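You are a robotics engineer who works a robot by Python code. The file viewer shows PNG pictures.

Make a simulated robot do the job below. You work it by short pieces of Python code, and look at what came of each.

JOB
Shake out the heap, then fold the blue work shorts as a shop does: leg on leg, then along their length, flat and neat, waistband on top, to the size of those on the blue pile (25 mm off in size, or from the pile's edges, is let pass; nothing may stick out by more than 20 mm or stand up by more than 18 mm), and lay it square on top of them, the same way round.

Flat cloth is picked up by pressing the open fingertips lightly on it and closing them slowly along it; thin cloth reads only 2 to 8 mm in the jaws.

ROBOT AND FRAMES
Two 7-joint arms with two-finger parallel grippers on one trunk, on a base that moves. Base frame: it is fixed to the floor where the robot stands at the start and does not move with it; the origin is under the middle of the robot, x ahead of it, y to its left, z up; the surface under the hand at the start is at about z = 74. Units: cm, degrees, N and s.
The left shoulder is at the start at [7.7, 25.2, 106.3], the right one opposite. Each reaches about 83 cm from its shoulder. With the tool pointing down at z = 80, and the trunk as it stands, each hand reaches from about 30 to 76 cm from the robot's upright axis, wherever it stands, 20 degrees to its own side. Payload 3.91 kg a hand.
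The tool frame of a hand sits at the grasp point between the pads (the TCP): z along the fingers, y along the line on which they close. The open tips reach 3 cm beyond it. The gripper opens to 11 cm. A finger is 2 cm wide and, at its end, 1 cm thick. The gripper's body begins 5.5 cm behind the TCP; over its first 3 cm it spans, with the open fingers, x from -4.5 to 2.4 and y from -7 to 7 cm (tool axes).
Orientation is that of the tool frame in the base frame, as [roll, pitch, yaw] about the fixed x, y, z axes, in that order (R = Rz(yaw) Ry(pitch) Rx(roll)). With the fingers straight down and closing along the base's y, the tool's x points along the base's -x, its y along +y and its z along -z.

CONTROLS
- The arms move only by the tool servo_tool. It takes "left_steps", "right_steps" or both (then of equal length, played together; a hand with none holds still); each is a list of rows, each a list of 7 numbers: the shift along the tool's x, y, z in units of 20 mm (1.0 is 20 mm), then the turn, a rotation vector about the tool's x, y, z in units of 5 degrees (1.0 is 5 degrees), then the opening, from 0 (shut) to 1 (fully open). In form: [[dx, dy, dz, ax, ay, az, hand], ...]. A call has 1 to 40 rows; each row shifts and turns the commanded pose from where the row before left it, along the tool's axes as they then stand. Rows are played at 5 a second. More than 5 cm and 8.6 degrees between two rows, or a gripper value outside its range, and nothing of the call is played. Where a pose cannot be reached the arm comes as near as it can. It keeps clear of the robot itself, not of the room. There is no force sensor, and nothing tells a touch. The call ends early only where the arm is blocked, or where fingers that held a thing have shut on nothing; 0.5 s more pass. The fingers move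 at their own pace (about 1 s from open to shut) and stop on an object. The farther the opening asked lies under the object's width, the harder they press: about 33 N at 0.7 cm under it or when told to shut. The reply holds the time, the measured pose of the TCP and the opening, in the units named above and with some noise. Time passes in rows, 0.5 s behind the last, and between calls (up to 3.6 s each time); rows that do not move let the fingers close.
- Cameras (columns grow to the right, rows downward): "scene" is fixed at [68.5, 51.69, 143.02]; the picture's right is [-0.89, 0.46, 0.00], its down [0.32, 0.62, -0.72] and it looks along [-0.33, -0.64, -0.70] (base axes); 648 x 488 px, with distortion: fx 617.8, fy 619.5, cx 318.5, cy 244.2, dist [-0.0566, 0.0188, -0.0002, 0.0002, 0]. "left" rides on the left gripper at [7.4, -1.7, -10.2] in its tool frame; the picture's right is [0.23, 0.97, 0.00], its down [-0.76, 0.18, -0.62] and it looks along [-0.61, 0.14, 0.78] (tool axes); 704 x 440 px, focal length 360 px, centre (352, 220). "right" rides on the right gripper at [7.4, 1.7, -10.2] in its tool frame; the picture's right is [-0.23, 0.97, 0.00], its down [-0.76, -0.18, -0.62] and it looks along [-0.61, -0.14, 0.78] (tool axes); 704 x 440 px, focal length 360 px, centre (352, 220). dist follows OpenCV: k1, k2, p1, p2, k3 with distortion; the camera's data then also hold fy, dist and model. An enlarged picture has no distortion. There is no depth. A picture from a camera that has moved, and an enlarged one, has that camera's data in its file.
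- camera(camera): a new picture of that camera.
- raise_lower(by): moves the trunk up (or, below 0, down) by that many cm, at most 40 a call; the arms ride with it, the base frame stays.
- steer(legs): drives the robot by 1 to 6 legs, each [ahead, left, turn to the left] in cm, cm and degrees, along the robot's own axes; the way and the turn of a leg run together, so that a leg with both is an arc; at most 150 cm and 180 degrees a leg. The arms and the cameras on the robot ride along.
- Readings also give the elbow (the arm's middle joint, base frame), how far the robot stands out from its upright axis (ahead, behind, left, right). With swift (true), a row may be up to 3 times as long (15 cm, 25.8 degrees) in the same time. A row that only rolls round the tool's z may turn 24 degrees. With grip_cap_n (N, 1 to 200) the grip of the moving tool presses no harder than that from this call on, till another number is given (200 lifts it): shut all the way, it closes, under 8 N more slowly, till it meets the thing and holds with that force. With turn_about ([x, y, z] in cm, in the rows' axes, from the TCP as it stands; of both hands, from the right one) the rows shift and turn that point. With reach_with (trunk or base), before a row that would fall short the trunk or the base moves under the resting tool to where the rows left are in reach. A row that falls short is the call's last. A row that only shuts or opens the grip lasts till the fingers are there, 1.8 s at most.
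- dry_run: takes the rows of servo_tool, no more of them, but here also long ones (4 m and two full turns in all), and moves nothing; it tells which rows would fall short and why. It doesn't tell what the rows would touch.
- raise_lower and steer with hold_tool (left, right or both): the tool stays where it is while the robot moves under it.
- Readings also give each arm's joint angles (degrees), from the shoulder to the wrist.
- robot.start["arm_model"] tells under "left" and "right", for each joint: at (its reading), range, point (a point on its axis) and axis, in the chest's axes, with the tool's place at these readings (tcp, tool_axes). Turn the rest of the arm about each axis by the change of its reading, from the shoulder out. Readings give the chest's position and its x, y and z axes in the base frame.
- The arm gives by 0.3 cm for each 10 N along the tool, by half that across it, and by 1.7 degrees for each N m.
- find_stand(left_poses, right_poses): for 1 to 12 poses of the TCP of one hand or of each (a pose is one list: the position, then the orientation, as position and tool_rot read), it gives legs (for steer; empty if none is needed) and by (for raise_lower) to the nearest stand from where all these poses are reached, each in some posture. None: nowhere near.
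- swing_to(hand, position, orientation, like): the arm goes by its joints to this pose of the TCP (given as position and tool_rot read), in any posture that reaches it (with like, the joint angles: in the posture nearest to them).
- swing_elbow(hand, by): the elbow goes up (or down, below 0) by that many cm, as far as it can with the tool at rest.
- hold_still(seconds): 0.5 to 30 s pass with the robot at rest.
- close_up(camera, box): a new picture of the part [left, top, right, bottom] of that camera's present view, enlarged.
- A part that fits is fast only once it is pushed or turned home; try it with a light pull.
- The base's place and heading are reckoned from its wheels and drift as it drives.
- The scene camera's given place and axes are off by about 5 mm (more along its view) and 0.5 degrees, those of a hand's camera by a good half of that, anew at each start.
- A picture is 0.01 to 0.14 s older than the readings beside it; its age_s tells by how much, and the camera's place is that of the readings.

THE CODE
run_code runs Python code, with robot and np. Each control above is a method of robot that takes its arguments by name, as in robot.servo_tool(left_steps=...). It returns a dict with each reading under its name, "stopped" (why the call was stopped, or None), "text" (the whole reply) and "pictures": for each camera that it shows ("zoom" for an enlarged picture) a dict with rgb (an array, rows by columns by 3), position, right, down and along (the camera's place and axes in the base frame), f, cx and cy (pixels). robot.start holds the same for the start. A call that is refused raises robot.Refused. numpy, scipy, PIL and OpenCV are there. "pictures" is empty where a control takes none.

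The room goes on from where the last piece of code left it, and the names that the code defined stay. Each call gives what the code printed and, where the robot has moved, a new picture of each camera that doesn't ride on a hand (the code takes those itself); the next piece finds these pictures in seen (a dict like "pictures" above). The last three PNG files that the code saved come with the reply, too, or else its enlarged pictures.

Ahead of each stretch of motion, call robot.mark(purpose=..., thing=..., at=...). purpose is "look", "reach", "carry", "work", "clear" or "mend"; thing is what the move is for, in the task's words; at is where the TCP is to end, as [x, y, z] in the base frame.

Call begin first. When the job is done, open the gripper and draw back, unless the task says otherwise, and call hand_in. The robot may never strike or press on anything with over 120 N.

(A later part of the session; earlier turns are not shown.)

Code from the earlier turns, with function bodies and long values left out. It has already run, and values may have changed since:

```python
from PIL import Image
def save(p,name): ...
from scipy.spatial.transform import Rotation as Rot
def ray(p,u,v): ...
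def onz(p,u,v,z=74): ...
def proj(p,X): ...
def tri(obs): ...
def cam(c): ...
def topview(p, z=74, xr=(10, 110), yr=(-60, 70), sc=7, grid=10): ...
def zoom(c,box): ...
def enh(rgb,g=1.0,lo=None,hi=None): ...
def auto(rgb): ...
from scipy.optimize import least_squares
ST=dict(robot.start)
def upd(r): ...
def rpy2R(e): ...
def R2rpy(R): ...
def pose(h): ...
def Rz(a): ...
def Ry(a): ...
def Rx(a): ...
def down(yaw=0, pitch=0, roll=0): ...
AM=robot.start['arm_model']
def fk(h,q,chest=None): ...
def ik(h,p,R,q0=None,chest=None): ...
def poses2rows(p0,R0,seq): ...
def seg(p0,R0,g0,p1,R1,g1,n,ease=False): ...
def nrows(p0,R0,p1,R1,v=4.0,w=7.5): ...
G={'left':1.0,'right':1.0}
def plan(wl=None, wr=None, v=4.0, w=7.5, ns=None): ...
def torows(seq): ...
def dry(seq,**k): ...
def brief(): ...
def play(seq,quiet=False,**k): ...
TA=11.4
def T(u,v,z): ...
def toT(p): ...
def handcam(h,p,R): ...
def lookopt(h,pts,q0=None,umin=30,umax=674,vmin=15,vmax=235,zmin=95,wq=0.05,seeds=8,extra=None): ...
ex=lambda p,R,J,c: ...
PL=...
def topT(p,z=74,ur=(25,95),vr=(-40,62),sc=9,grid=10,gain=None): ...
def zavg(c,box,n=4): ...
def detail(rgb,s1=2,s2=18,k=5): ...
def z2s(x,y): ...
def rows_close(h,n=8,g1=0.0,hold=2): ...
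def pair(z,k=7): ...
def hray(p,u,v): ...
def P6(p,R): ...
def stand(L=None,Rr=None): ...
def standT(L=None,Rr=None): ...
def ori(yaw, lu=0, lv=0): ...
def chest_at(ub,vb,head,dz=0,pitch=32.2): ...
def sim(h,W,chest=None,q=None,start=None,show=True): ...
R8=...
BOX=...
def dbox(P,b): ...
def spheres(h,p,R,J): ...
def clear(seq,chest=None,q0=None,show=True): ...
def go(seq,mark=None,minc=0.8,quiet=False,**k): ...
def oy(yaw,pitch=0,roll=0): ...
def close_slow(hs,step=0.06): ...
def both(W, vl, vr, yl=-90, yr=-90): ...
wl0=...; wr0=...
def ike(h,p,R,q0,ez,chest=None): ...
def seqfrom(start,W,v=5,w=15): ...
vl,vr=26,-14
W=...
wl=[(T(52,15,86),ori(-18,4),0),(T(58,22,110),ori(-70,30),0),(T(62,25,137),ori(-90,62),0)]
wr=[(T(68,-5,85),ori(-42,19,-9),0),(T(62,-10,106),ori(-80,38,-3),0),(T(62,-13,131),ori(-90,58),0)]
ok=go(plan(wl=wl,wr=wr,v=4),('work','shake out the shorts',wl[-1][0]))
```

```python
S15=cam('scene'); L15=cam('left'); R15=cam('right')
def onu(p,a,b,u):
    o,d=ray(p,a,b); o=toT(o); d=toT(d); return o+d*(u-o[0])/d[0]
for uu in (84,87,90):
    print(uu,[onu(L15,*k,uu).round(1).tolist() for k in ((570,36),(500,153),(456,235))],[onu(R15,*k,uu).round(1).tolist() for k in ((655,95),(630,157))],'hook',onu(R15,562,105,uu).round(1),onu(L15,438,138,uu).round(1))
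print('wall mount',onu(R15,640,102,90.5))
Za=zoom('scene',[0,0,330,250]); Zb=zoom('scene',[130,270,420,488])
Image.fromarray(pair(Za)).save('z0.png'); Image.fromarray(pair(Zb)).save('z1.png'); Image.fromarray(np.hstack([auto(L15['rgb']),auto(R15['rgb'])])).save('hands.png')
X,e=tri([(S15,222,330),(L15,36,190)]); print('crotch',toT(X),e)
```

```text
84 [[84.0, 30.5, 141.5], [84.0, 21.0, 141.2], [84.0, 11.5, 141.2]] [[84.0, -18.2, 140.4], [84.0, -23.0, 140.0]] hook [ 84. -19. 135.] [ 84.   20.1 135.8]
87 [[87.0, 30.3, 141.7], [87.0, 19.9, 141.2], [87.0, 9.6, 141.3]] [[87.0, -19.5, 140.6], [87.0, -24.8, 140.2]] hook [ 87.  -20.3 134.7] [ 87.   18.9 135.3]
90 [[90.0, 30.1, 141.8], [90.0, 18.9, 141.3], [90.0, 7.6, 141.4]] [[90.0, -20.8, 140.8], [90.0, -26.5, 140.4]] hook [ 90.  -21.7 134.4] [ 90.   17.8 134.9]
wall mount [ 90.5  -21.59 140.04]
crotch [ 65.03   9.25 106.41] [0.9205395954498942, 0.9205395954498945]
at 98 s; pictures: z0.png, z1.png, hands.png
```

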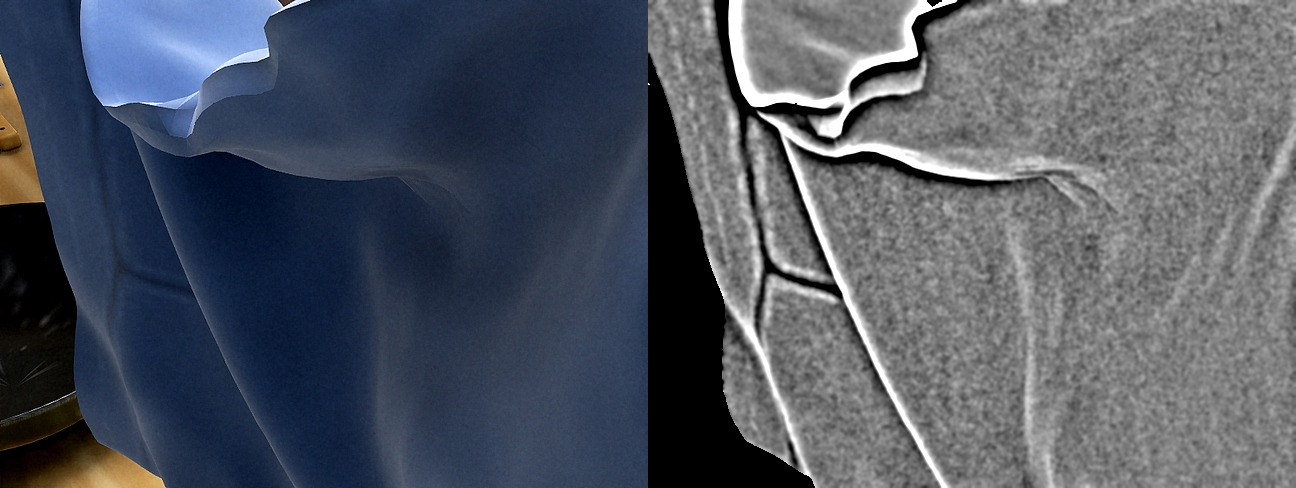

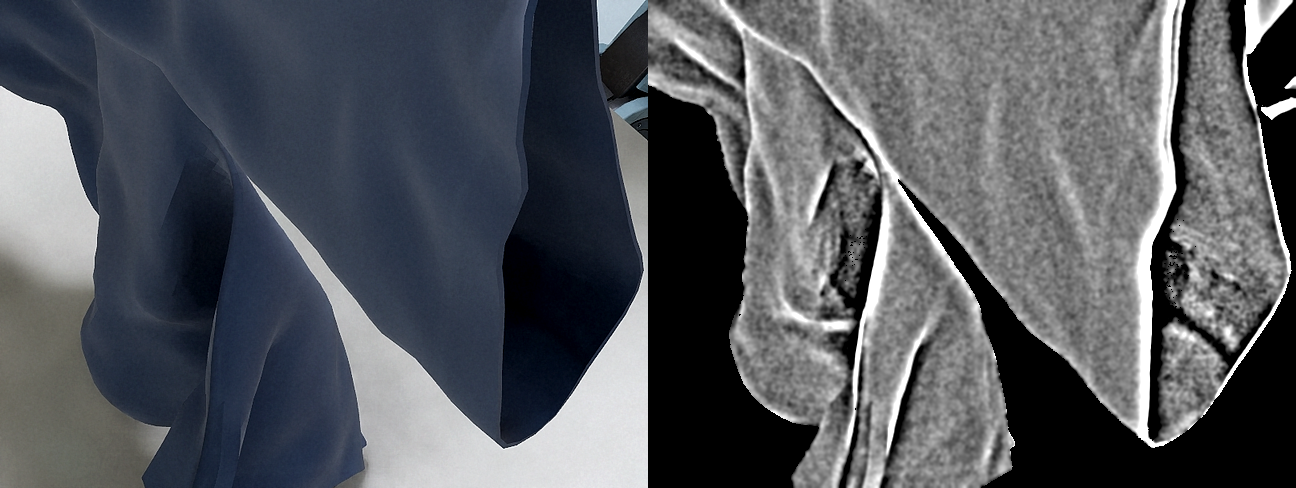

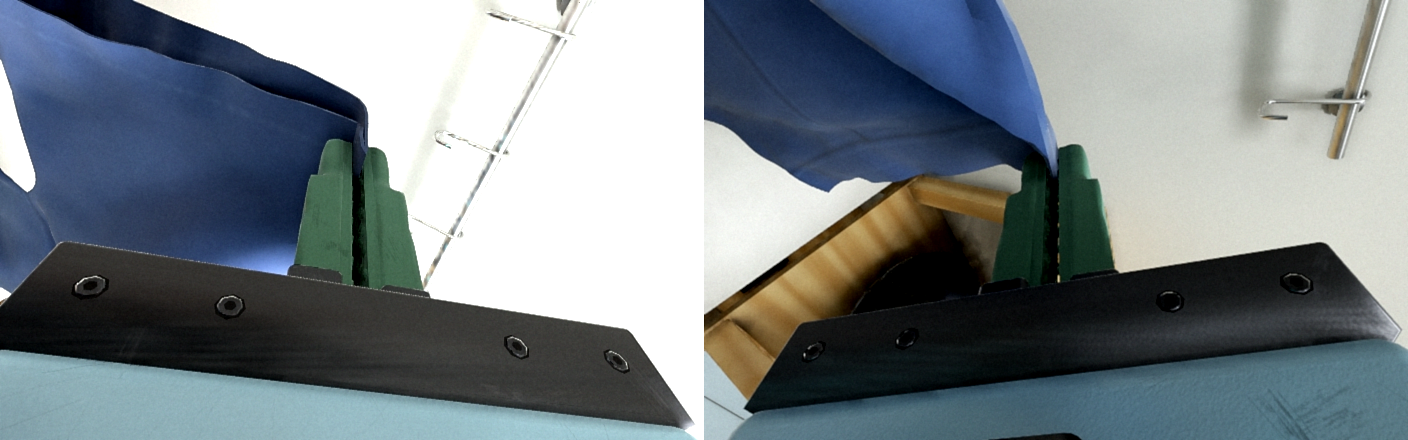

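```python
BOX['rail']=((82.5,95),(-26,60),(134,143))
def tip(h,d=2.2): p,R=pose(h); return p+R[:,2]*d
tl,tr=tip('left'),tip('right'); print(toT(tl),toT(tr),np.linalg.norm(tl-tr))
o,d=ray(S15,52,54)
for uu in np.arange(64,76,1.5):
    X=T(*onu(S15,52,54,uu)); print(toT(X),round(np.linalg.norm(X-tl),1),round(np.linalg.norm(X-tr),1),round(np.linalg.norm(X-tl)+np.linalg.norm(X-tr),1),proj(L15,X).round(),proj(R15,X).round())
```

```text
[ 64.09  24.97 135.94] [ 63.93 -12.91 129.82] 38.37097748133614
[ 64.   -18.36 116.8 ] 47.4 14.1 61.5 [[142. 401.]] [[212. 219.]]
[ 65.5  -12.13 119.74] 40.5 10.2 50.7 [[165. 380.]] [[214. 128.]]
[ 67.    -5.91 122.69] 33.7 10.5 44.2 [[192. 355.]] [[216. -15.]]
[ 68.5    0.32 125.63] 27.1 14.6 41.7 [[225. 326.]] [[ 220. -271.]]
[ 70.     6.55 128.57] 20.7 20.4 41.1 [[264. 290.]] [[ 230. -860.]]
[ 71.5   12.78 131.51] 14.9 26.8 41.8 [[312. 246.]] [[  277. -3649.]]
[ 73.    19.01 134.46] 10.8 33.5 44.3 [[373. 190.]] [[ 123. 5571.]]
[ 74.5   25.23 137.4 ] 10.5 40.3 50.8 [[452. 117.]] [[ 179. 2199.]]
at 98 s; pictures: none, as the robot has not moved
```

```python
wl=[(T(62,28,143),ori(-90,65),0)]; wr=[(T(62,-15,137),ori(-90,62),0)]
if go(plan(wl=wl,wr=wr,v=2),('work','shake out the shorts',wl[-1][0])):
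    L15=cam('left'); R15=cam('right'); Image.fromarray(np.hstack([auto(L15['rgb']),auto(R15['rgb'])])).save('hands.png')
```

```text
rows 4 {} {'l': [165.0, 43.0, -66.0, 76.0, 68.0, -96.0, -59.0], 'r': [161.0, 17.0, -73.0, 75.0, -111.0, 89.0, -39.0]}
left [55.12, 39.61, 142.99] [115.0, 0.1, 101.2] open 0.26 q [162.6, 42.5, -62.1, 76.2, 65.7, -98.1, -59.8] elbow [26.9, 47.28, 124.51]
right [63.71, -2.42, 136.98] [117.7, -0.1, 101.6] open 0.3 q [158.8, 16.4, -69.0, 74.7, -113.9, 91.2, -40.0] elbow [41.09, -29.29, 126.71]
t 103.1 chest [10.8, -0.27, 107.4] base [4.89, -0.91, 5.8] stopped None
at 103 s; pictures: scene, hands.png
```

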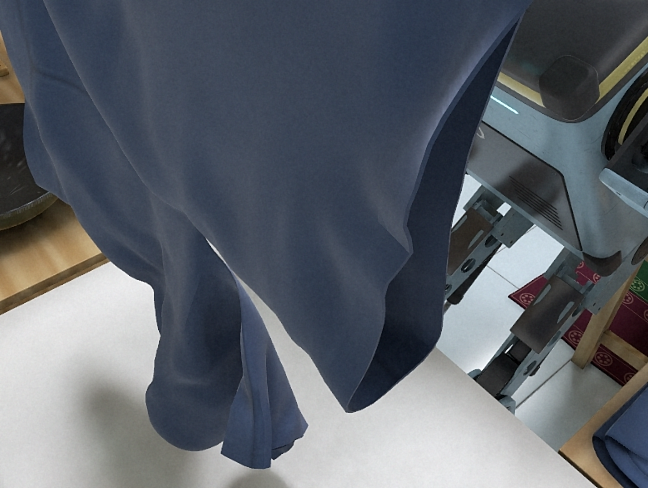

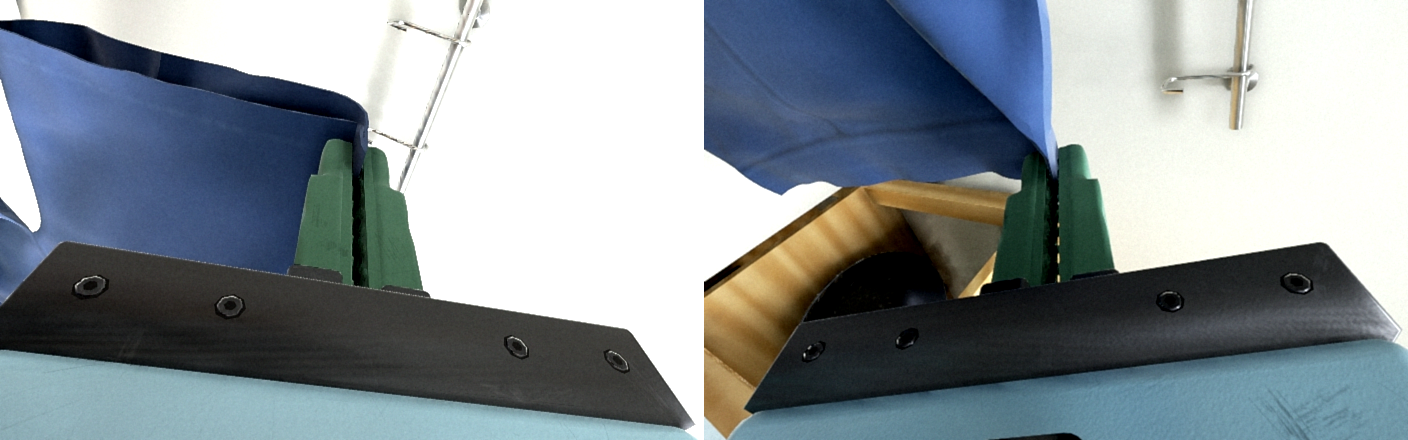

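```python
def shift_seq(ds,hs=('left','right')):
    seq={}
    for h in hs:
        p,R=pose(h); seq[h]=[]
        for d in ds:
            p=p+T(*d); seq[h].append((p,R,G[h]))
    return seq
ds=[(-1,0,4),(0,0,0),(3,0,-9),(0,0,0),(-3,0,9),(0,0,0),(3,0,-9),(0,0,0),(-2,0,5),(0,0,0)]
sq=shift_seq(ds)
if go(sq,('work','shake out the shorts',pose('left')[0]),swift=True):
    L16=cam('left'); R16=cam('right'); Image.fromarray(np.hstack([auto(L16['rgb']),auto(R16['rgb'])])).save('hands.png')
    Zb=zoom('scene',[110,260,400,488]); Image.fromarray(pair(Zb)).save('z1.png')
```

```text
rows 10 {'r:shelf': (4.4, 2)} {'l': [163.0, 43.0, -63.0, 76.0, 66.0, -98.0, -60.0], 'r': [159.0, 16.0, -69.0, 75.0, -114.0, 91.0, -40.0]}
left [55.13, 39.66, 142.99] [115.0, 0.1, 101.2] open 0.26 q [162.1, 42.3, -61.3, 76.2, 65.1, -98.5, -60.0] elbow [27.12, 47.31, 124.4]
right [63.69, -2.38, 137.02] [117.8, 0.0, 101.6] open 0.3 q [158.9, 16.3, -69.1, 74.5, -113.9, 91.2, -40.0] elbow [41.09, -29.19, 126.79]
t 108.6 chest [10.77, -0.27, 107.42] base [4.9, -0.91, 5.8] stopped None
at 109 s; pictures: scene, hands.png, z1.png
```

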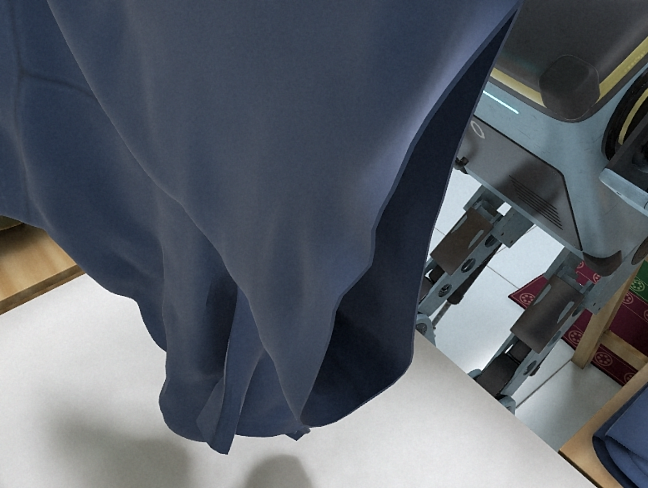

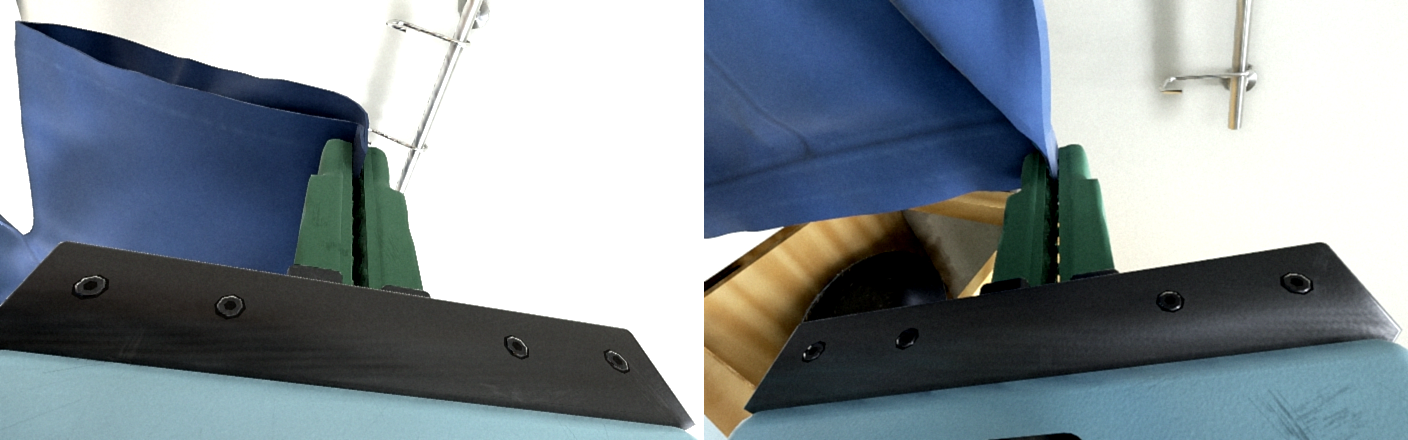

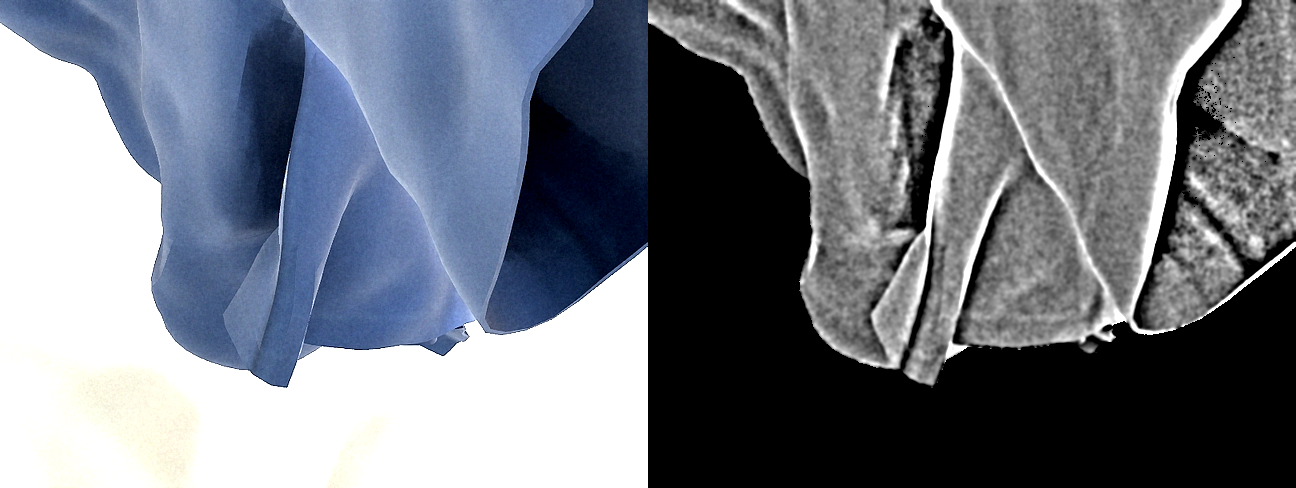

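```python
ims=[]
for i in range(2):
    z=zoom('scene',[200,360,360,480]); ims.append(auto(z['rgb']))
Image.fromarray(np.hstack(ims)).save('z0.png')
S16=cam('scene'); Image.fromarray(auto(S16['rgb'])).save('z1.png')
```

```text
at 113 s; pictures: z0.png, z1.png
```

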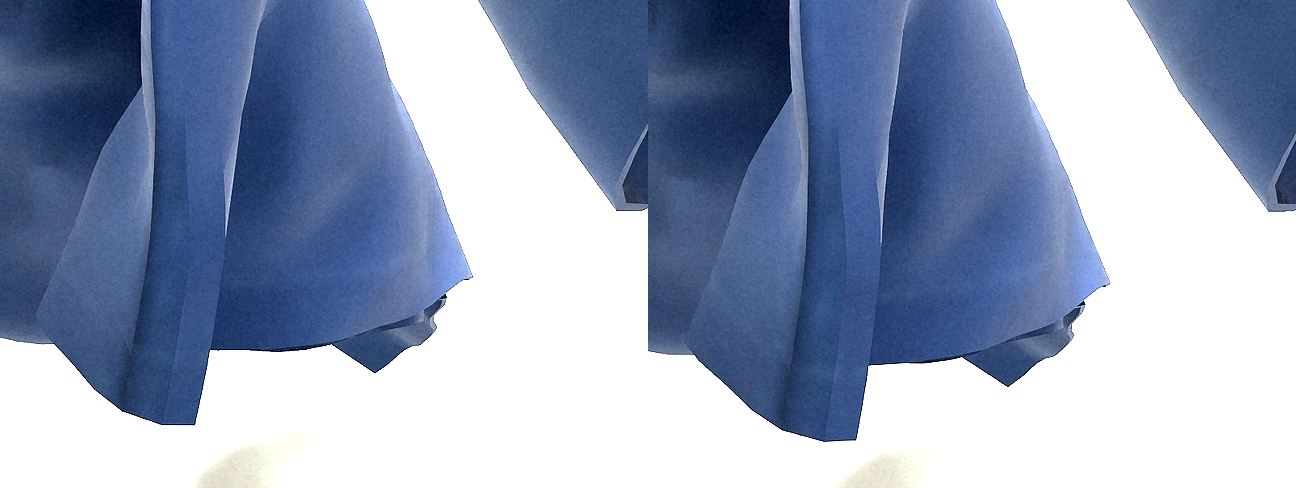

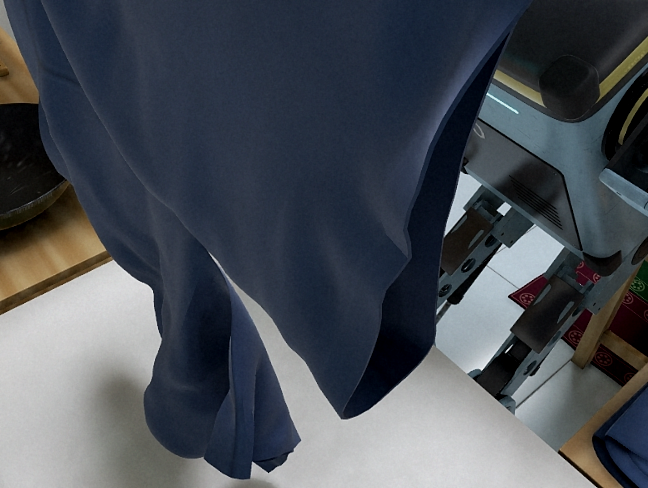

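```python
def seq2(stl,str_,wl,wr,v=5,w=15):
    sl=[];sr=[];a=stl;b=str_
    for x,y in zip(wl,wr):
        n=max(nrows(*a,*x[:2],v,w),nrows(*b,*y[:2],v,w))
        sl+=seg(*a,0,*x[:2],0,n); sr+=seg(*b,0,*y[:2],0,n); a=x[:2]; b=y[:2]
    return {'left':sl,'right':sr}
def simboth(ch,q,wl,wr,show=True):
    st={h:fk(h,q[h],ch)[:2] for h in q}
    if show:
        sim('left',wl,ch,q['left'],st['left']); sim('right',wr,ch,q['right'],st['right'])
    return clear(seq2(st['left'],st['right'],wl,wr),ch,q)[1]
q={h:np.array(ST[h+'_joint angles']) for h in('left','right')}
ch=chest_at(-13,3,-5.6)
wl=[(T(34,40,141),ori(-90,55)),(T(37,25,125),ori(-90,45)),(T(39,23,113),ori(-90,40))]
wr=[(T(34,-3.3,135),ori(-90,52)),(T(37,-18.3,119),ori(-90,42)),(T(39,-20.3,106),ori(-90,35))]
q=simboth(ch,q,wl,wr)
ch=chest_at(0,2,-5.6)
wl=[(T(53,22.5,104),ori(-90,30)),(T(68,23,94),ori(-90,30)),(T(81,23,79),ori(-90,35))]
wr=[(T(52,-20.5,95),ori(-90,25)),(T(63,-20.5,88),ori(-90,20)),(T(71,-20,78.5),ori(-90,20))]
q=simboth(ch,q,wl,wr)
```

```text
l [ 34.  40. 141.] q [ 168.   54.  -60.   85.   78. -113.  -60.] err 0.9 elb [ 14.  52. 123.] wr [ 19.  40. 151.]
l [ 37.  25. 125.] q [ 154.   50.  -67.  110.   85. -109.  -28.] err 0.0 elb [ 19.  49. 120.] wr [ 24.  25. 138.]
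l [ 39.  23. 113.] q [ 143.   53.  -72.  121.   80. -101.  -20.] err 0.0 elb [ 20.  50. 115.] wr [ 27.  23. 128.]
r [ 34.  -3. 135.] q [ 164.   11.  -65.   83. -102.  107.  -26.] err 0.0 elb [ 16. -29. 129.] wr [ 19.  -3. 147.]
r [ 37. -18. 119.] q [ 144.   39.  -67.  109. -100.  101.  -28.] err 0.0 elb [ 16. -44. 118.] wr [ 24. -18. 133.]
r [ 39. -20. 106.] q [ 131.   45.  -73.  116. -106.   93.  -27.] err 0.0 elb [ 15. -46. 111.] wr [ 28. -20. 122.]
rows 11 {'l:-err': (-0.9, 2), 'l:lwall': (2.1, 2)} {'l': [144.0, 53.0, -73.0, 121.0, 80.0, -100.0, -20.0], 'r': [131.0, 45.0, -73.0, 116.0, -106.0, 94.0, -27.0]}
l [ 53.  22. 104.] q [135.  55. -78. 122.  79. -96. -20.] err 0.0 elb [ 33.  50. 112.] wr [ 43.  22. 120.]
l [68. 23. 94.] q [124.  45. -85.  93.  67. -78. -36.] err 0.0 elb [ 38.  46. 107.] wr [ 58.  23. 110.]
l [81. 23. 79.] q [110.  25. -88.  47.  63. -51. -53.] err 0.0 elb [ 42.  35. 100.] wr [70. 23. 95.]
r [ 52. -21.  95.] q [ 122.   44.  -79.  116. -108.   89.  -26.] err 0.0 elb [ 29. -47. 107.] wr [ 44. -21. 112.]
r [ 63. -21.  88.] q [ 117.   31.  -82.   85. -110.   81.  -42.] err 0.0 elb [ 34. -41. 104.] wr [ 57. -21. 106.]
r [ 71. -20.  78.] q [ 110.   16.  -84.   52. -111.   68.  -57.] err 0.0 elb [ 37. -33. 100.] wr [ 65. -20.  96.]
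rows 11 {'l:lwall': (3.4, 2), 'r:shelf': (-0.8, 6)} {'l': [110.0, 25.0, -88.0, 47.0, 63.0, -51.0, -53.0], 'r': [110.0, 16.0, -84.0, 52.0, -111.0, 68.0, -57.0]}
at 113 s; pictures: none, as the robot has not moved
```

```python
def baseT():
    x,y,h=ST['robot x, y, heading']; t=toT([x,y,0]); return t[0],t[1],h-TA
def steer_to(u,v,head=None,**k):
    u0,v0,h0=baseT(); head=h0 if head is None else head; t=head-h0
    d=Rz(-(h0+t/2))@np.array([u-u0,v-v0,0])
    if abs(t)>1: d*=np.radians(t/2)/np.sin(np.radians(t/2))
    r=upd(robot.steer(legs=[[float(d[0]),float(d[1]),float(t)]],**k))
    print('base',np.round(baseT(),1),'L',toT(ST['left_position']),'R',toT(ST['right_position']),ST['left_opening'],ST['right_opening'],r['stopped']); return r
robot.mark(purpose='carry',thing='shorts, to lay them out on the table',at=T(34,40,141).tolist())
r=steer_to(-13,2)
if not r['stopped']:
    wl=[(T(35,40,140.5),ori(-90,57),0)]; wr=[(T(35,-3.5,134.5),ori(-90,54),0)]
    go(plan(wl=wl,wr=wr,v=2))
L17=cam('left'); R17=cam('right'); Image.fromarray(np.hstack([auto(L17['rgb']),auto(R17['rgb'])])).save('hands.png')
```

```text
base [-7.9  1.2 -5.9] L [ 49.41  30.76 142.95] R [ 49.38 -12.16 136.93] 0.26 0.3 stopped in leg 1: the robot was blocked; the commanded pose is now the measured one
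at 121 s; pictures: scene, hands.png
```

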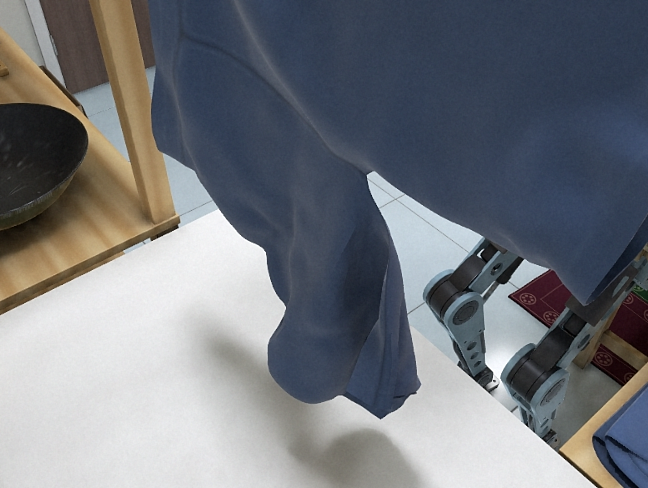

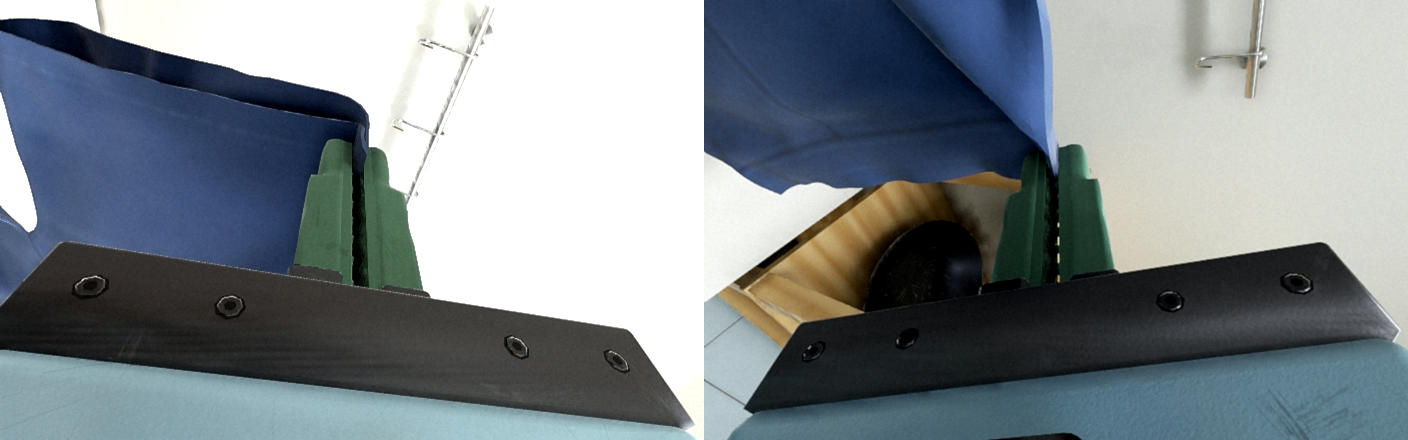

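```python
print(r['text'])
S17=cam('scene')
Za=zoom('scene',[420,230,648,470]); Image.fromarray(Za['rgb']).save('z0.png')
kw=dict(z=0,ur=(-110,40),vr=(-70,70),sc=4.5,grid=10)
Image.fromarray(np.hstack([topT(S16,**kw),topT(PL,**kw)])).save('z1.png')
Image.fromarray(np.hstack([topT(R8,**kw),topT(S17,**kw)])).save('z2.png')
```

```text
clock: 120.8
left_position: [42.36, 39.92, 142.95]
left_tool_rot: [115.0, 0.2, 101.1]
left_opening: 0.26
left_joint angles: [162.1, 42.4, -61.2, 76.3, 65.2, -98.5, -59.9]
left_elbow: [14.41, 47.5, 124.39]
right_position: [50.81, -2.16, 136.93]
right_tool_rot: [117.7, 0.0, 101.4]
right_opening: 0.3
right_joint angles: [158.8, 16.4, -69.1, 74.8, -114.0, 91.2, -39.8]
right_elbow: [28.3, -29.0, 126.7]
trunk travel left (down, up): [-32.6, 18.8]
robot x, y, heading: [-8.01, -0.39, 5.5]
stands out: [62.0, 31.0, 54.0, 40.0]
chest position: [-2.07, 0.06, 107.39]
chest axes: [[0.8425, 0.0823, -0.5324], [-0.0975, 0.9952, -0.0004], [0.5298, 0.0523, 0.8465]]
stopped in leg 1: the robot was blocked; the commanded pose is now the measured one
at 125 s; pictures: z0.png, z1.png, z2.png
```

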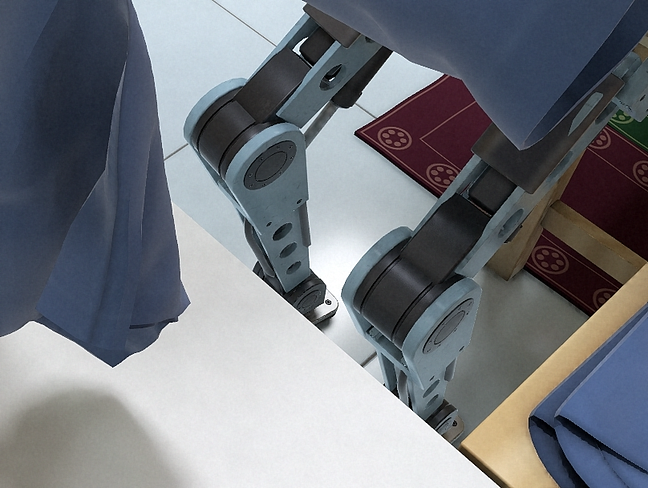

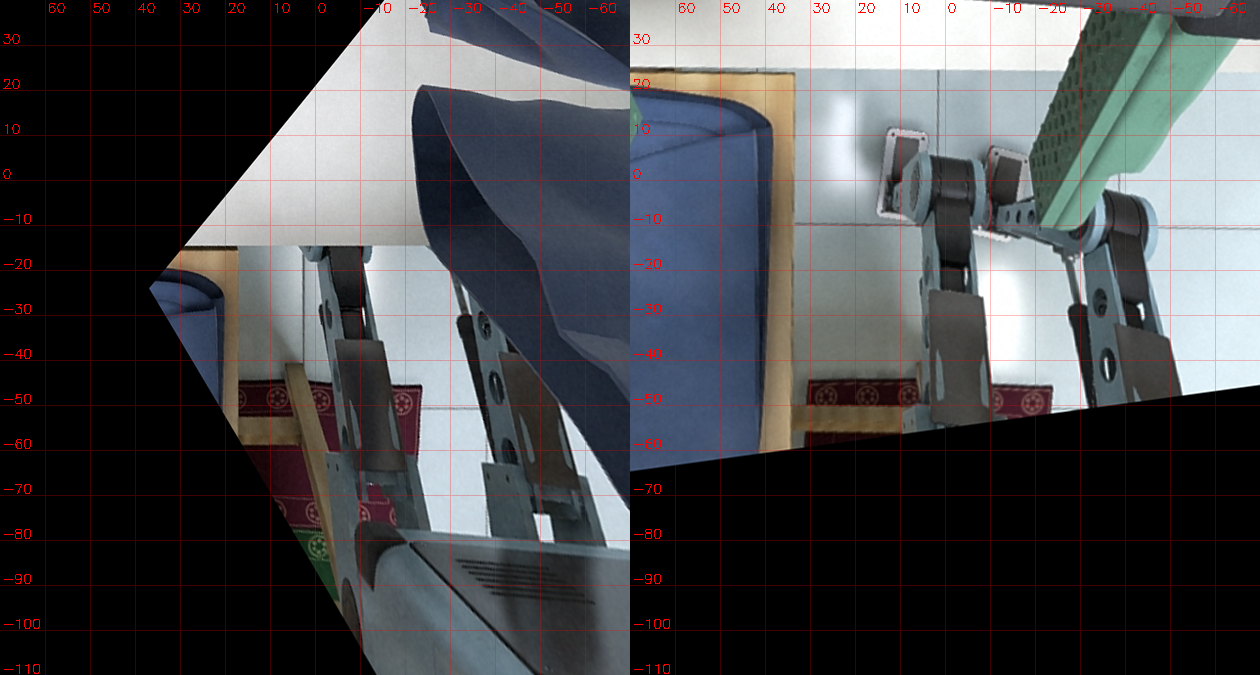

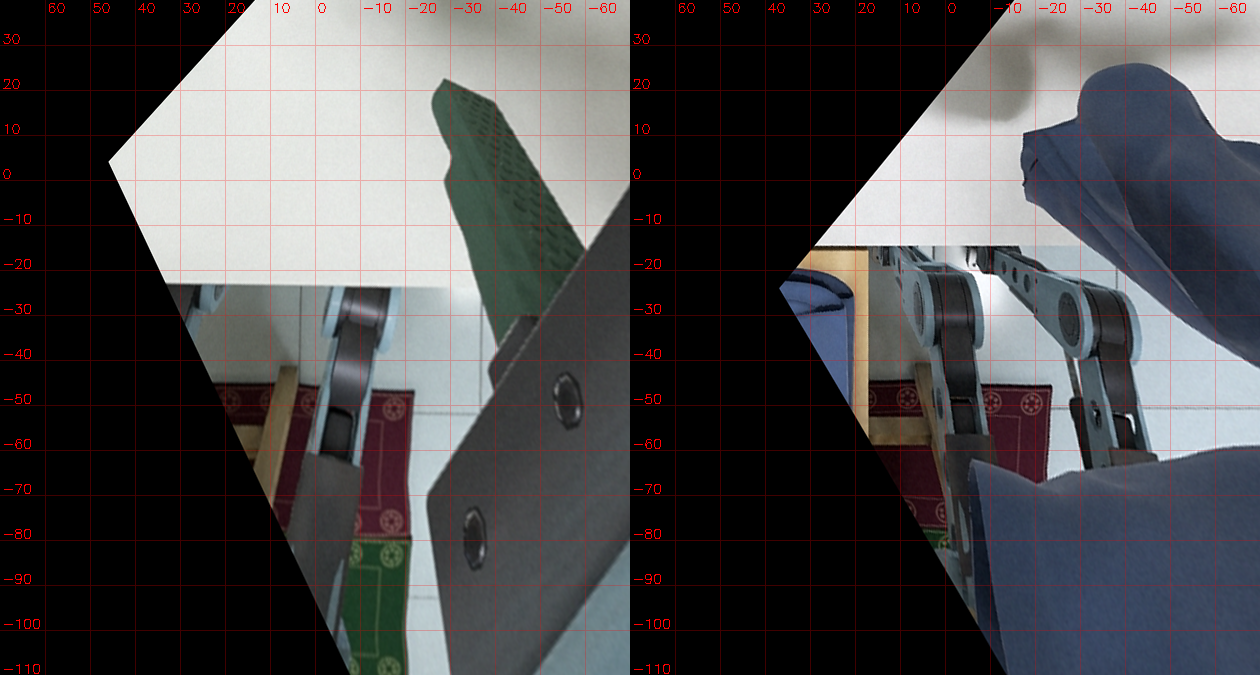

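```python
for uu,ll in ((36,45),(38,48),(40,50),(38,38)):
    wl=[(T(uu,39,140),ori(-90,ll+4),0)]; wr=[(T(uu,-4.5,134),ori(-90,ll),0)]
    sq=plan(wl=wl,wr=wr,v=2); print(uu,ll); clear(sq); dry(sq)
```

```text
36 45
rows 9 {'l:-err': (-4.0, 8), 'l:lwall': (2.4, 8)} {'l': [168.0, 59.0, -61.0, 89.0, 83.0, -113.0, -59.0], 'r': [164.0, 9.0, -63.0, 82.0, -96.0, 112.0, -23.0]}
left hand would fall short: row 7, 8, 9 (row 7: joint 1, 6 at its end (1 is at the shoulder); short by 0.5 cm and 1.0 degrees; another posture of the arm reaches the last pose; with reach_with the robot looks for a place from which the rows are in reach)
right hand would fall short: row 8, 9 (row 8: the arm would meet the robot's body; short by 1.2 cm and 1.0 degrees; the last pose is in reach with the trunk moved by 15.0 cm; with reach_with the robot looks for a place from which the rows are in reach)
38 48
rows 8 {'l:-err': (-2.0, 7), 'l:lwall': (3.2, 7)} {'l': [168.0, 57.0, -61.0, 87.0, 80.0, -113.0, -61.0], 'r': [163.0, 9.0, -65.0, 81.0, -99.0, 109.0, -25.0]}
left hand would fall short: row 8 (row 8: joint 1, 6 at its end (1 is at the shoulder); short by 1.0 cm and 1.0 degrees; another posture of the arm reaches the last pose; with reach_with the robot looks for a place from which the rows are in reach)
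right hand would fall short: row 8 (row 8: the arm would meet the robot's body; short by 0.9 cm and 1.0 degrees; the last pose is in reach with the trunk moved by -5.0 cm; with reach_with the robot looks for a place from which the rows are in reach)
40 50
rows 7 {'l:-err': (-0.3, 6), 'l:lwall': (4.1, 6)} {'l': [168.0, 55.0, -61.0, 83.0, 78.0, -113.0, -63.0], 'r': [163.0, 9.0, -66.0, 80.0, -102.0, 106.0, -27.0]}
every row is in reach
38 38
rows 8 {'l:-err': (-5.4, 7), 'l:lwall': (3.5, 7)} {'l': [168.0, 57.0, -65.0, 83.0, 84.0, -113.0, -61.0], 'r': [164.0, 6.0, -64.0, 71.0, -93.0, 113.0, -29.0]}
left hand would fall short: row 6, 7, 8 (row 6: joint 1, 6 at its end (1 is at the shoulder); short by 1.0 cm and 2.0 degrees; another posture of the arm reaches the last pose; with reach_with the robot looks for a place from which the rows are in reach)
at 128 s; pictures: scene
```

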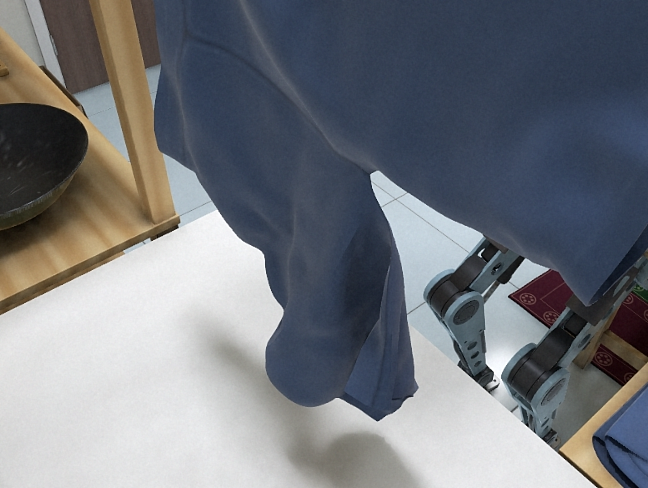

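```python
wl=[(T(40.5,39,141),ori(-90,55),0),(T(40.5,36.5,134),ori(-90,52),0),(T(42,27,123),ori(-90,46),0),(T(45,27,114),ori(-90,42),0),(T(53,27,106),ori(-90,35),0)]
wr=[(T(40.5,-4.5,135),ori(-90,52),0),(T(40.5,-7,128),ori(-90,48),0),(T(42,-16.5,117),ori(-90,42),0),(T(45,-16.5,107),ori(-90,36),0),(T(52.5,-16.3,97),ori(-90,28),0)]
if go(plan(wl=wl,wr=wr,v=4.3,ns=[3,2,5,4,4]),('work','lay the shorts out on the table',wl[-1][0])):
    L17=cam('left'); R17=cam('right'); Image.fromarray(np.hstack([auto(L17['rgb']),auto(R17['rgb'])])).save('hands.png')
```

```text
rows 18 {'l:lwall': (2.0, 13)} {'l': [131.0, 58.0, -75.0, 107.0, 73.0, -90.0, -37.0], 'r': [124.0, 29.0, -80.0, 95.0, -111.0, 86.0, -31.0]}
NOT RUN [] right hand would fall short: row 4, 5, 6, 7, 8, 9, 10, 11, 12, 13, 14, 15, 16, 17, 18 (row 4: the arm would meet the robot's body; short by 3.2 cm and 2.0 degrees; another posture of the arm reaches the last pose; with reach_with the robot looks for a place from which the rows are in reach)
at 128 s; pictures: scene
```

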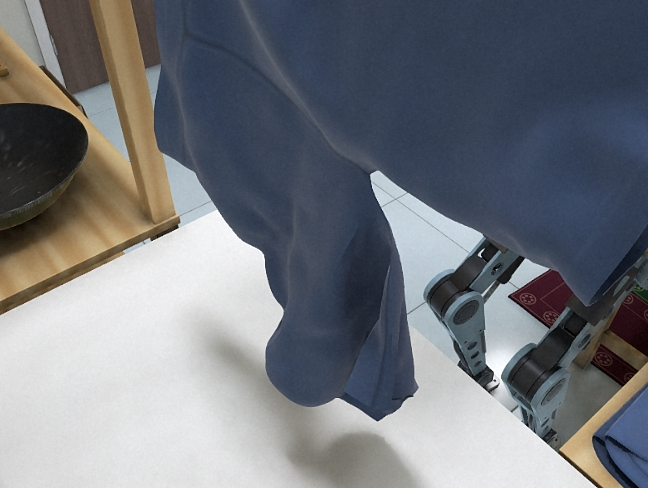

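```python
def mk(u0,v0,l0,l1,l2):
    wl=[(T(u0,v0+43.5,141),ori(-90,56),0),(T(u0,v0+40.5,134),ori(-90,52),0),(T(u0+1.5,27,123),ori(-90,46),0),(T(45,27,114),ori(-90,42),0),(T(53,27,106),ori(-90,35),0)]
    wr=[(T(u0,v0,135),ori(-90,l0),0),(T(u0,v0-3,128),ori(-90,l1),0),(T(u0+1.5,-16.5,117),ori(-90,l2),0),(T(45,-16.5,107),ori(-90,28),0),(T(52.5,-16.3,97),ori(-90,25),0)]
    return plan(wl=wl,wr=wr,v=4.3,ns=[3,2,4,4,4])
for a in [(41,-5,45,36,28),(42,-5,46,38,30),(42,-7,46,38,30),(43,-6,48,38,28),(42,-9,46,38,30)]:
    print(a); dry(mk(*a))
```

```text
(41, -5, 45, 36, 28)
right hand would fall short: row 5 (row 5: the arm would meet the robot's body; short by 3.8 cm and 4.0 degrees; another posture of the arm reaches the last pose; with reach_with the robot looks for a place from which the rows are in reach)
(42, -5, 46, 38, 30)
right hand would fall short: row 5, 6, 7, 8, 9, 10, 11, 12, 13, 14, 15, 16, 17 (row 5: the arm would meet the robot's body; short by 3.6 cm and 4.0 degrees; another posture of the arm reaches the last pose; with reach_with the robot looks for a place from which the rows are in reach)
(42, -7, 46, 38, 30)
every row is in reach
(43, -6, 48, 38, 28)
every row is in reach
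(42, -9, 46, 38, 30)
every row is in reach
at 128 s; pictures: scene
```

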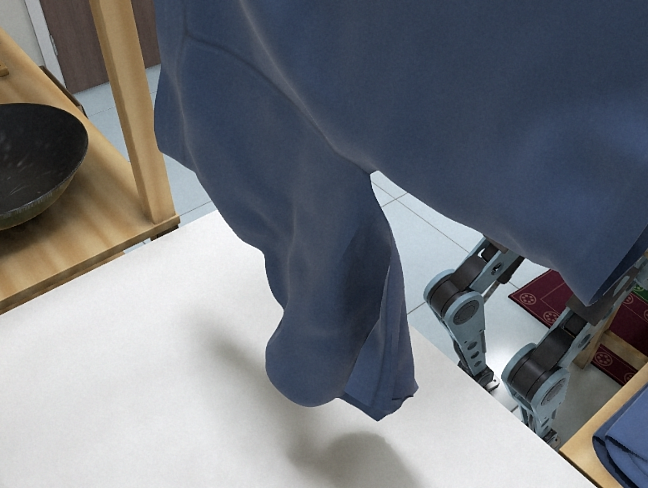

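```python
if go(mk(42,-8,46,38,30),('work','lay the shorts out on the table',T(53,27,106))):
    L17=cam('left'); R17=cam('right'); Image.fromarray(np.hstack([auto(L17['rgb']),auto(R17['rgb'])])).save('hands.png')
```

```text
rows 17 {'l:lwall': (2.2, 12)} {'l': [129.0, 57.0, -72.0, 107.0, 72.0, -91.0, -37.0], 'r': [124.0, 28.0, -79.0, 92.0, -109.0, 88.0, -33.0]}
left [46.63, 36.95, 106.04] [144.9, 0.0, 101.3] open 0.26 q [128.4, 57.4, -71.0, 107.5, 71.8, -91.6, -37.7] elbow [14.6, 53.6, 109.58]
right [54.63, -5.57, 97.02] [154.5, 0.0, 101.3] open 0.3 q [126.3, 27.9, -82.6, 92.6, -107.6, 85.9, -31.4] elbow [33.91, -34.81, 109.0]
t 131.6 chest [-2.07, 0.02, 107.48] base [-8.01, -0.4, 5.5] stopped None
at 132 s; pictures: scene, hands.png
```

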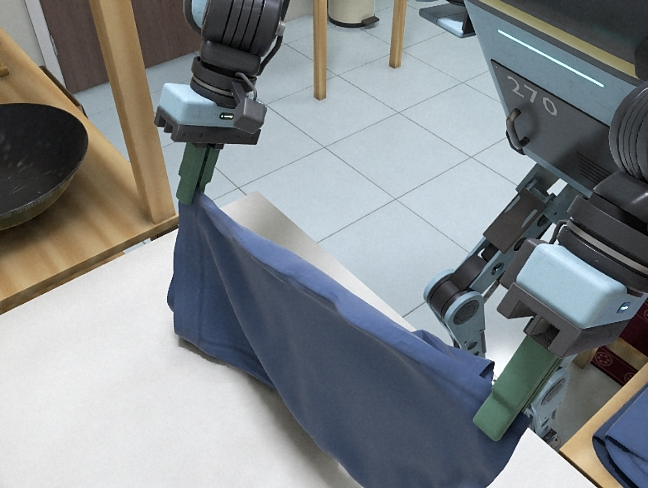

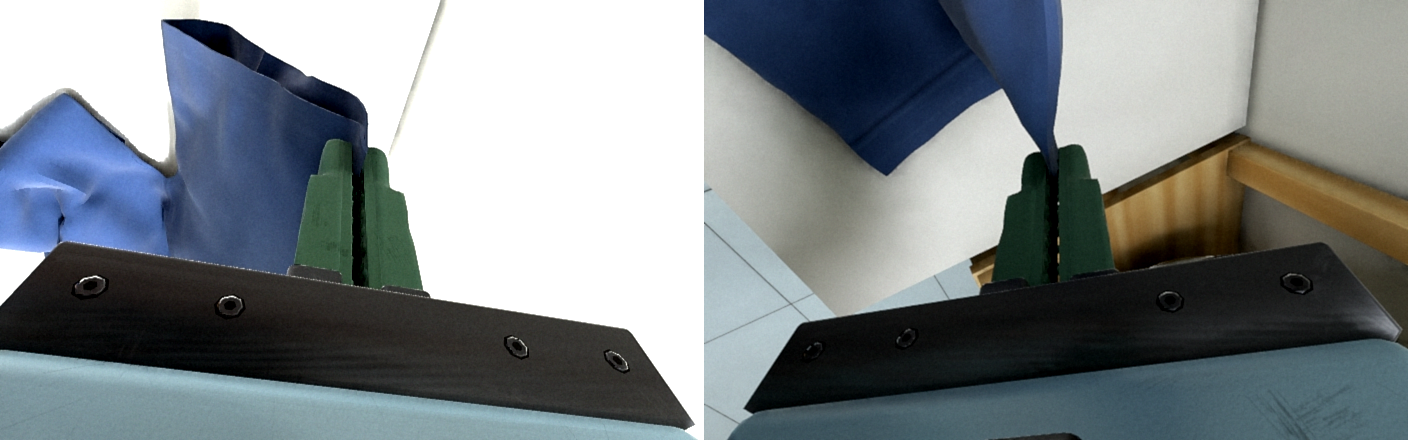

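```python
S17=cam('scene'); L17=cam('left'); R17=cam('right')
print('W2',toT(onz(R17,184,175,74.5)),'waist touch',toT(onz(S17,175,335,74.5)),'seam',toT(onz(S17,198,345,74.5)),toT(onz(S17,272,385,74.5)))
print('crotch',toT(onz(L17,166,177,75)),'I1',toT(onz(L17,162,20,75)),toT(onz(L17,162,20,78)),'tip',toT(onz(L17,65,92,74.5)))
kw=dict(z=74.5,ur=(28,72),vr=(-28,36),sc=10,grid=5,gain=1)
Image.fromarray(np.hstack([topT(L17,**kw),topT(R17,**kw)])).save('z0.png')
Za=zoom('scene',[150,180,400,420]); Image.fromarray(pair(Za)).save('z1.png')
Za=zoom('left',[0,60,260,260]); Image.fromarray(pair(Za)).save('z2.png')
```

```text
W2 [ 44.78 -21.84  74.5 ] waist touch [ 60.17 -16.25  74.5 ] seam [ 58.54 -12.78  74.5 ] [54.32 -1.3  74.5 ]
crotch [53.18  7.94 75.  ] I1 [54.19 24.59 75.  ] [53.53 25.35 78.  ] tip [45.9 17.9 74.5]
at 134 s; pictures: z0.png, z1.png, z2.png
```

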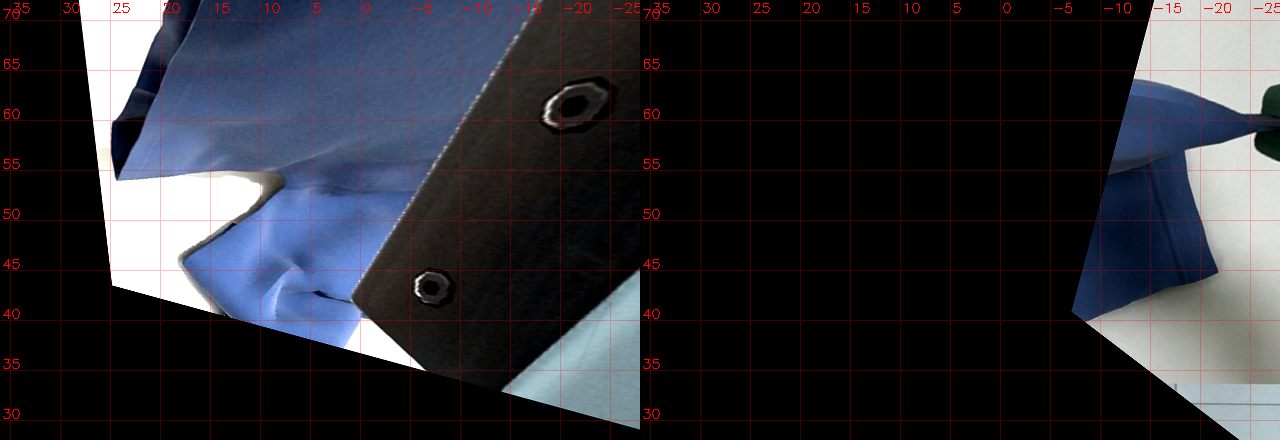

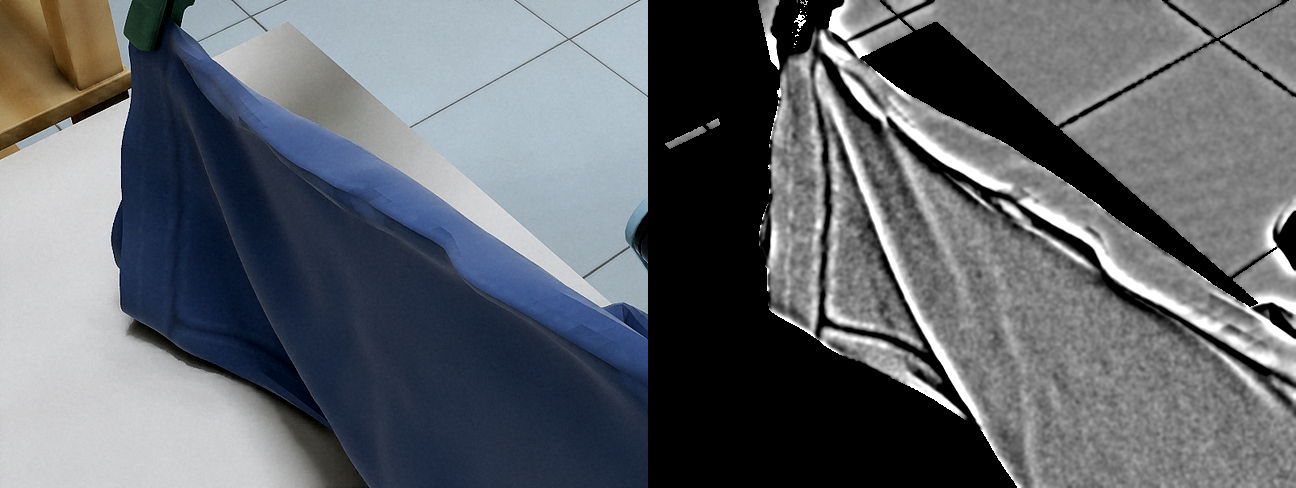

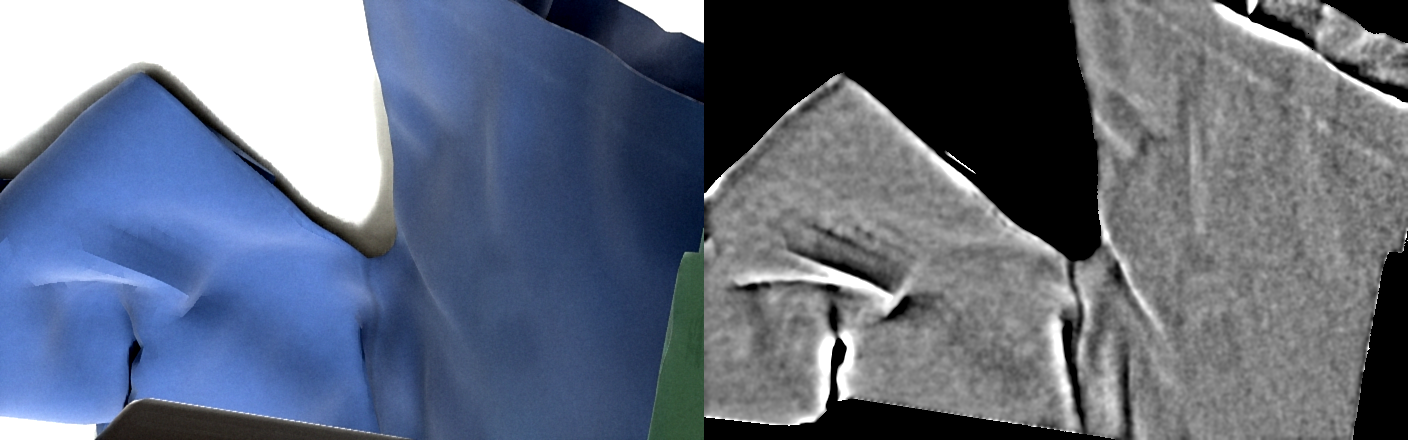

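```python
def tcp_for(tipT,R,d=2.2): return T(*tipT)-R[:,2]*d
Rl=ori(-87,35); Rr=ori(-87,28)
wl=[(tcp_for((62,28,102.5),Rl),Rl,0),(tcp_for((70,29,97),Rl),Rl,0)]
wr=[(tcp_for((61,-16.3,93.5),Rr),Rr,0),(tcp_for((67.5,-16,89),Rr),Rr,0)]
if go(plan(wl=wl,wr=wr,v=2.5),('work','lay the shorts out on the table',T(81,30,78))):
    q={h:np.array(ST[h+'_joint angles']) for h in('left','right')}
    # check the step under the resting hands
    u0,v0,h0=baseT(); ok=True
    for t in (0.33,0.66,1):
        ch=chest_at(u0+(1.0-u0)*t,v0+(2-v0)*t,h0)
        o,q=clear({h:[(*pose(h),0)] for h in q},ch,q)
        ok&=all(v[0]>0.8 for k,v in o.items() if 'err' not in k)
    Rl2=ori(-83,35); Rr2=ori(-83,30)
    wl2=[(tcp_for((77.5,29.7,88),Rl2),Rl2,0),(tcp_for((82.5,30,76),Rl2),Rl2,0)]
    wr2=[(tcp_for((73,-15.7,83.5),Rr2),Rr2,0),(tcp_for((76.5,-15.4,76),Rr2),Rr2,0)]
    simboth(ch,q,wl2,wr2)
    L18=cam('left'); R18=cam('right'); Image.fromarray(np.hstack([auto(L18['rgb']),auto(R18['rgb'])])).save('hands.png')
```

```text
rows 8 {'l:lwall': (4.7, 0), 'r:shelf': (5.6, 4)} {'l': [122.0, 41.0, -75.0, 68.0, 66.0, -74.0, -55.0], 'r': [121.0, 8.0, -85.0, 47.0, -110.0, 70.0, -58.0]}
left [61.71, 41.98, 98.71] [145.2, 1.7, 103.8] open 0.26 q [121.6, 41.2, -74.2, 68.1, 65.5, -74.4, -54.9] elbow [22.1, 47.49, 107.11]
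right [68.39, -2.39, 90.76] [152.5, 1.5, 104.4] open 0.33 q [121.0, 7.7, -84.2, 45.7, -109.8, 70.1, -59.1] elbow [35.48, -23.11, 106.08]
t 136.2 chest [-2.04, 0.02, 107.53] base [-7.99, -0.4, 5.5] stopped None
rows 1 {'r:shelf': (5.2, 0)} {'l': [121.0, 46.0, -74.0, 79.0, 65.0, -77.0, -49.0], 'r': [121.0, 15.0, -85.0, 61.0, -111.0, 73.0, -51.0]}
rows 1 {'r:shelf': (3.7, 0)} {'l': [121.0, 50.0, -74.0, 88.0, 65.0, -79.0, -44.0], 'r': [121.0, 20.0, -85.0, 72.0, -113.0, 75.0, -45.0]}
rows 1 {'l:lwall': (4.5, 0), 'r:shelf': (2.1, 0)} {'l': [120.0, 53.0, -74.0, 96.0, 65.0, -81.0, -40.0], 'r': [121.0, 25.0, -85.0, 82.0, -114.0, 77.0, -40.0]}
l [76. 30. 90.] q [113.  45. -76.  76.  60. -67. -44.] err 0.0 elb [ 39.  45. 103.] wr [ 65.  30. 105.]
l [81. 30. 78.] q [105.  33. -78.  50.  60. -51. -53.] err 0.0 elb [41. 39. 98.] wr [70. 30. 93.]
r [ 72. -16.  85.] q [ 116.   18.  -88.   66. -117.   67.  -50.] err 0.0 elb [ 38. -34. 103.] wr [ 62. -16. 102.]
r [ 75. -15.  78.] q [ 110.    8.  -88.   45. -117.   57.  -59.] err 0.0 elb [ 38. -29.  99.] wr [ 66. -15.  94.]
rows 6 {'l:lwall': (5.5, 0), 'l:fwall': (5.9, 5), 'l:table': (4.7, 5), 'r:shelf': (2.0, 0), 'r:table': (5.6, 5)} {'l': [105.0, 33.0, -78.0, 50.0, 60.0, -51.0, -53.0], 'r': [110.0, 8.0, -88.0, 45.0, -117.0, 57.0, -59.0]}
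at 137 s; pictures: scene, hands.png
```

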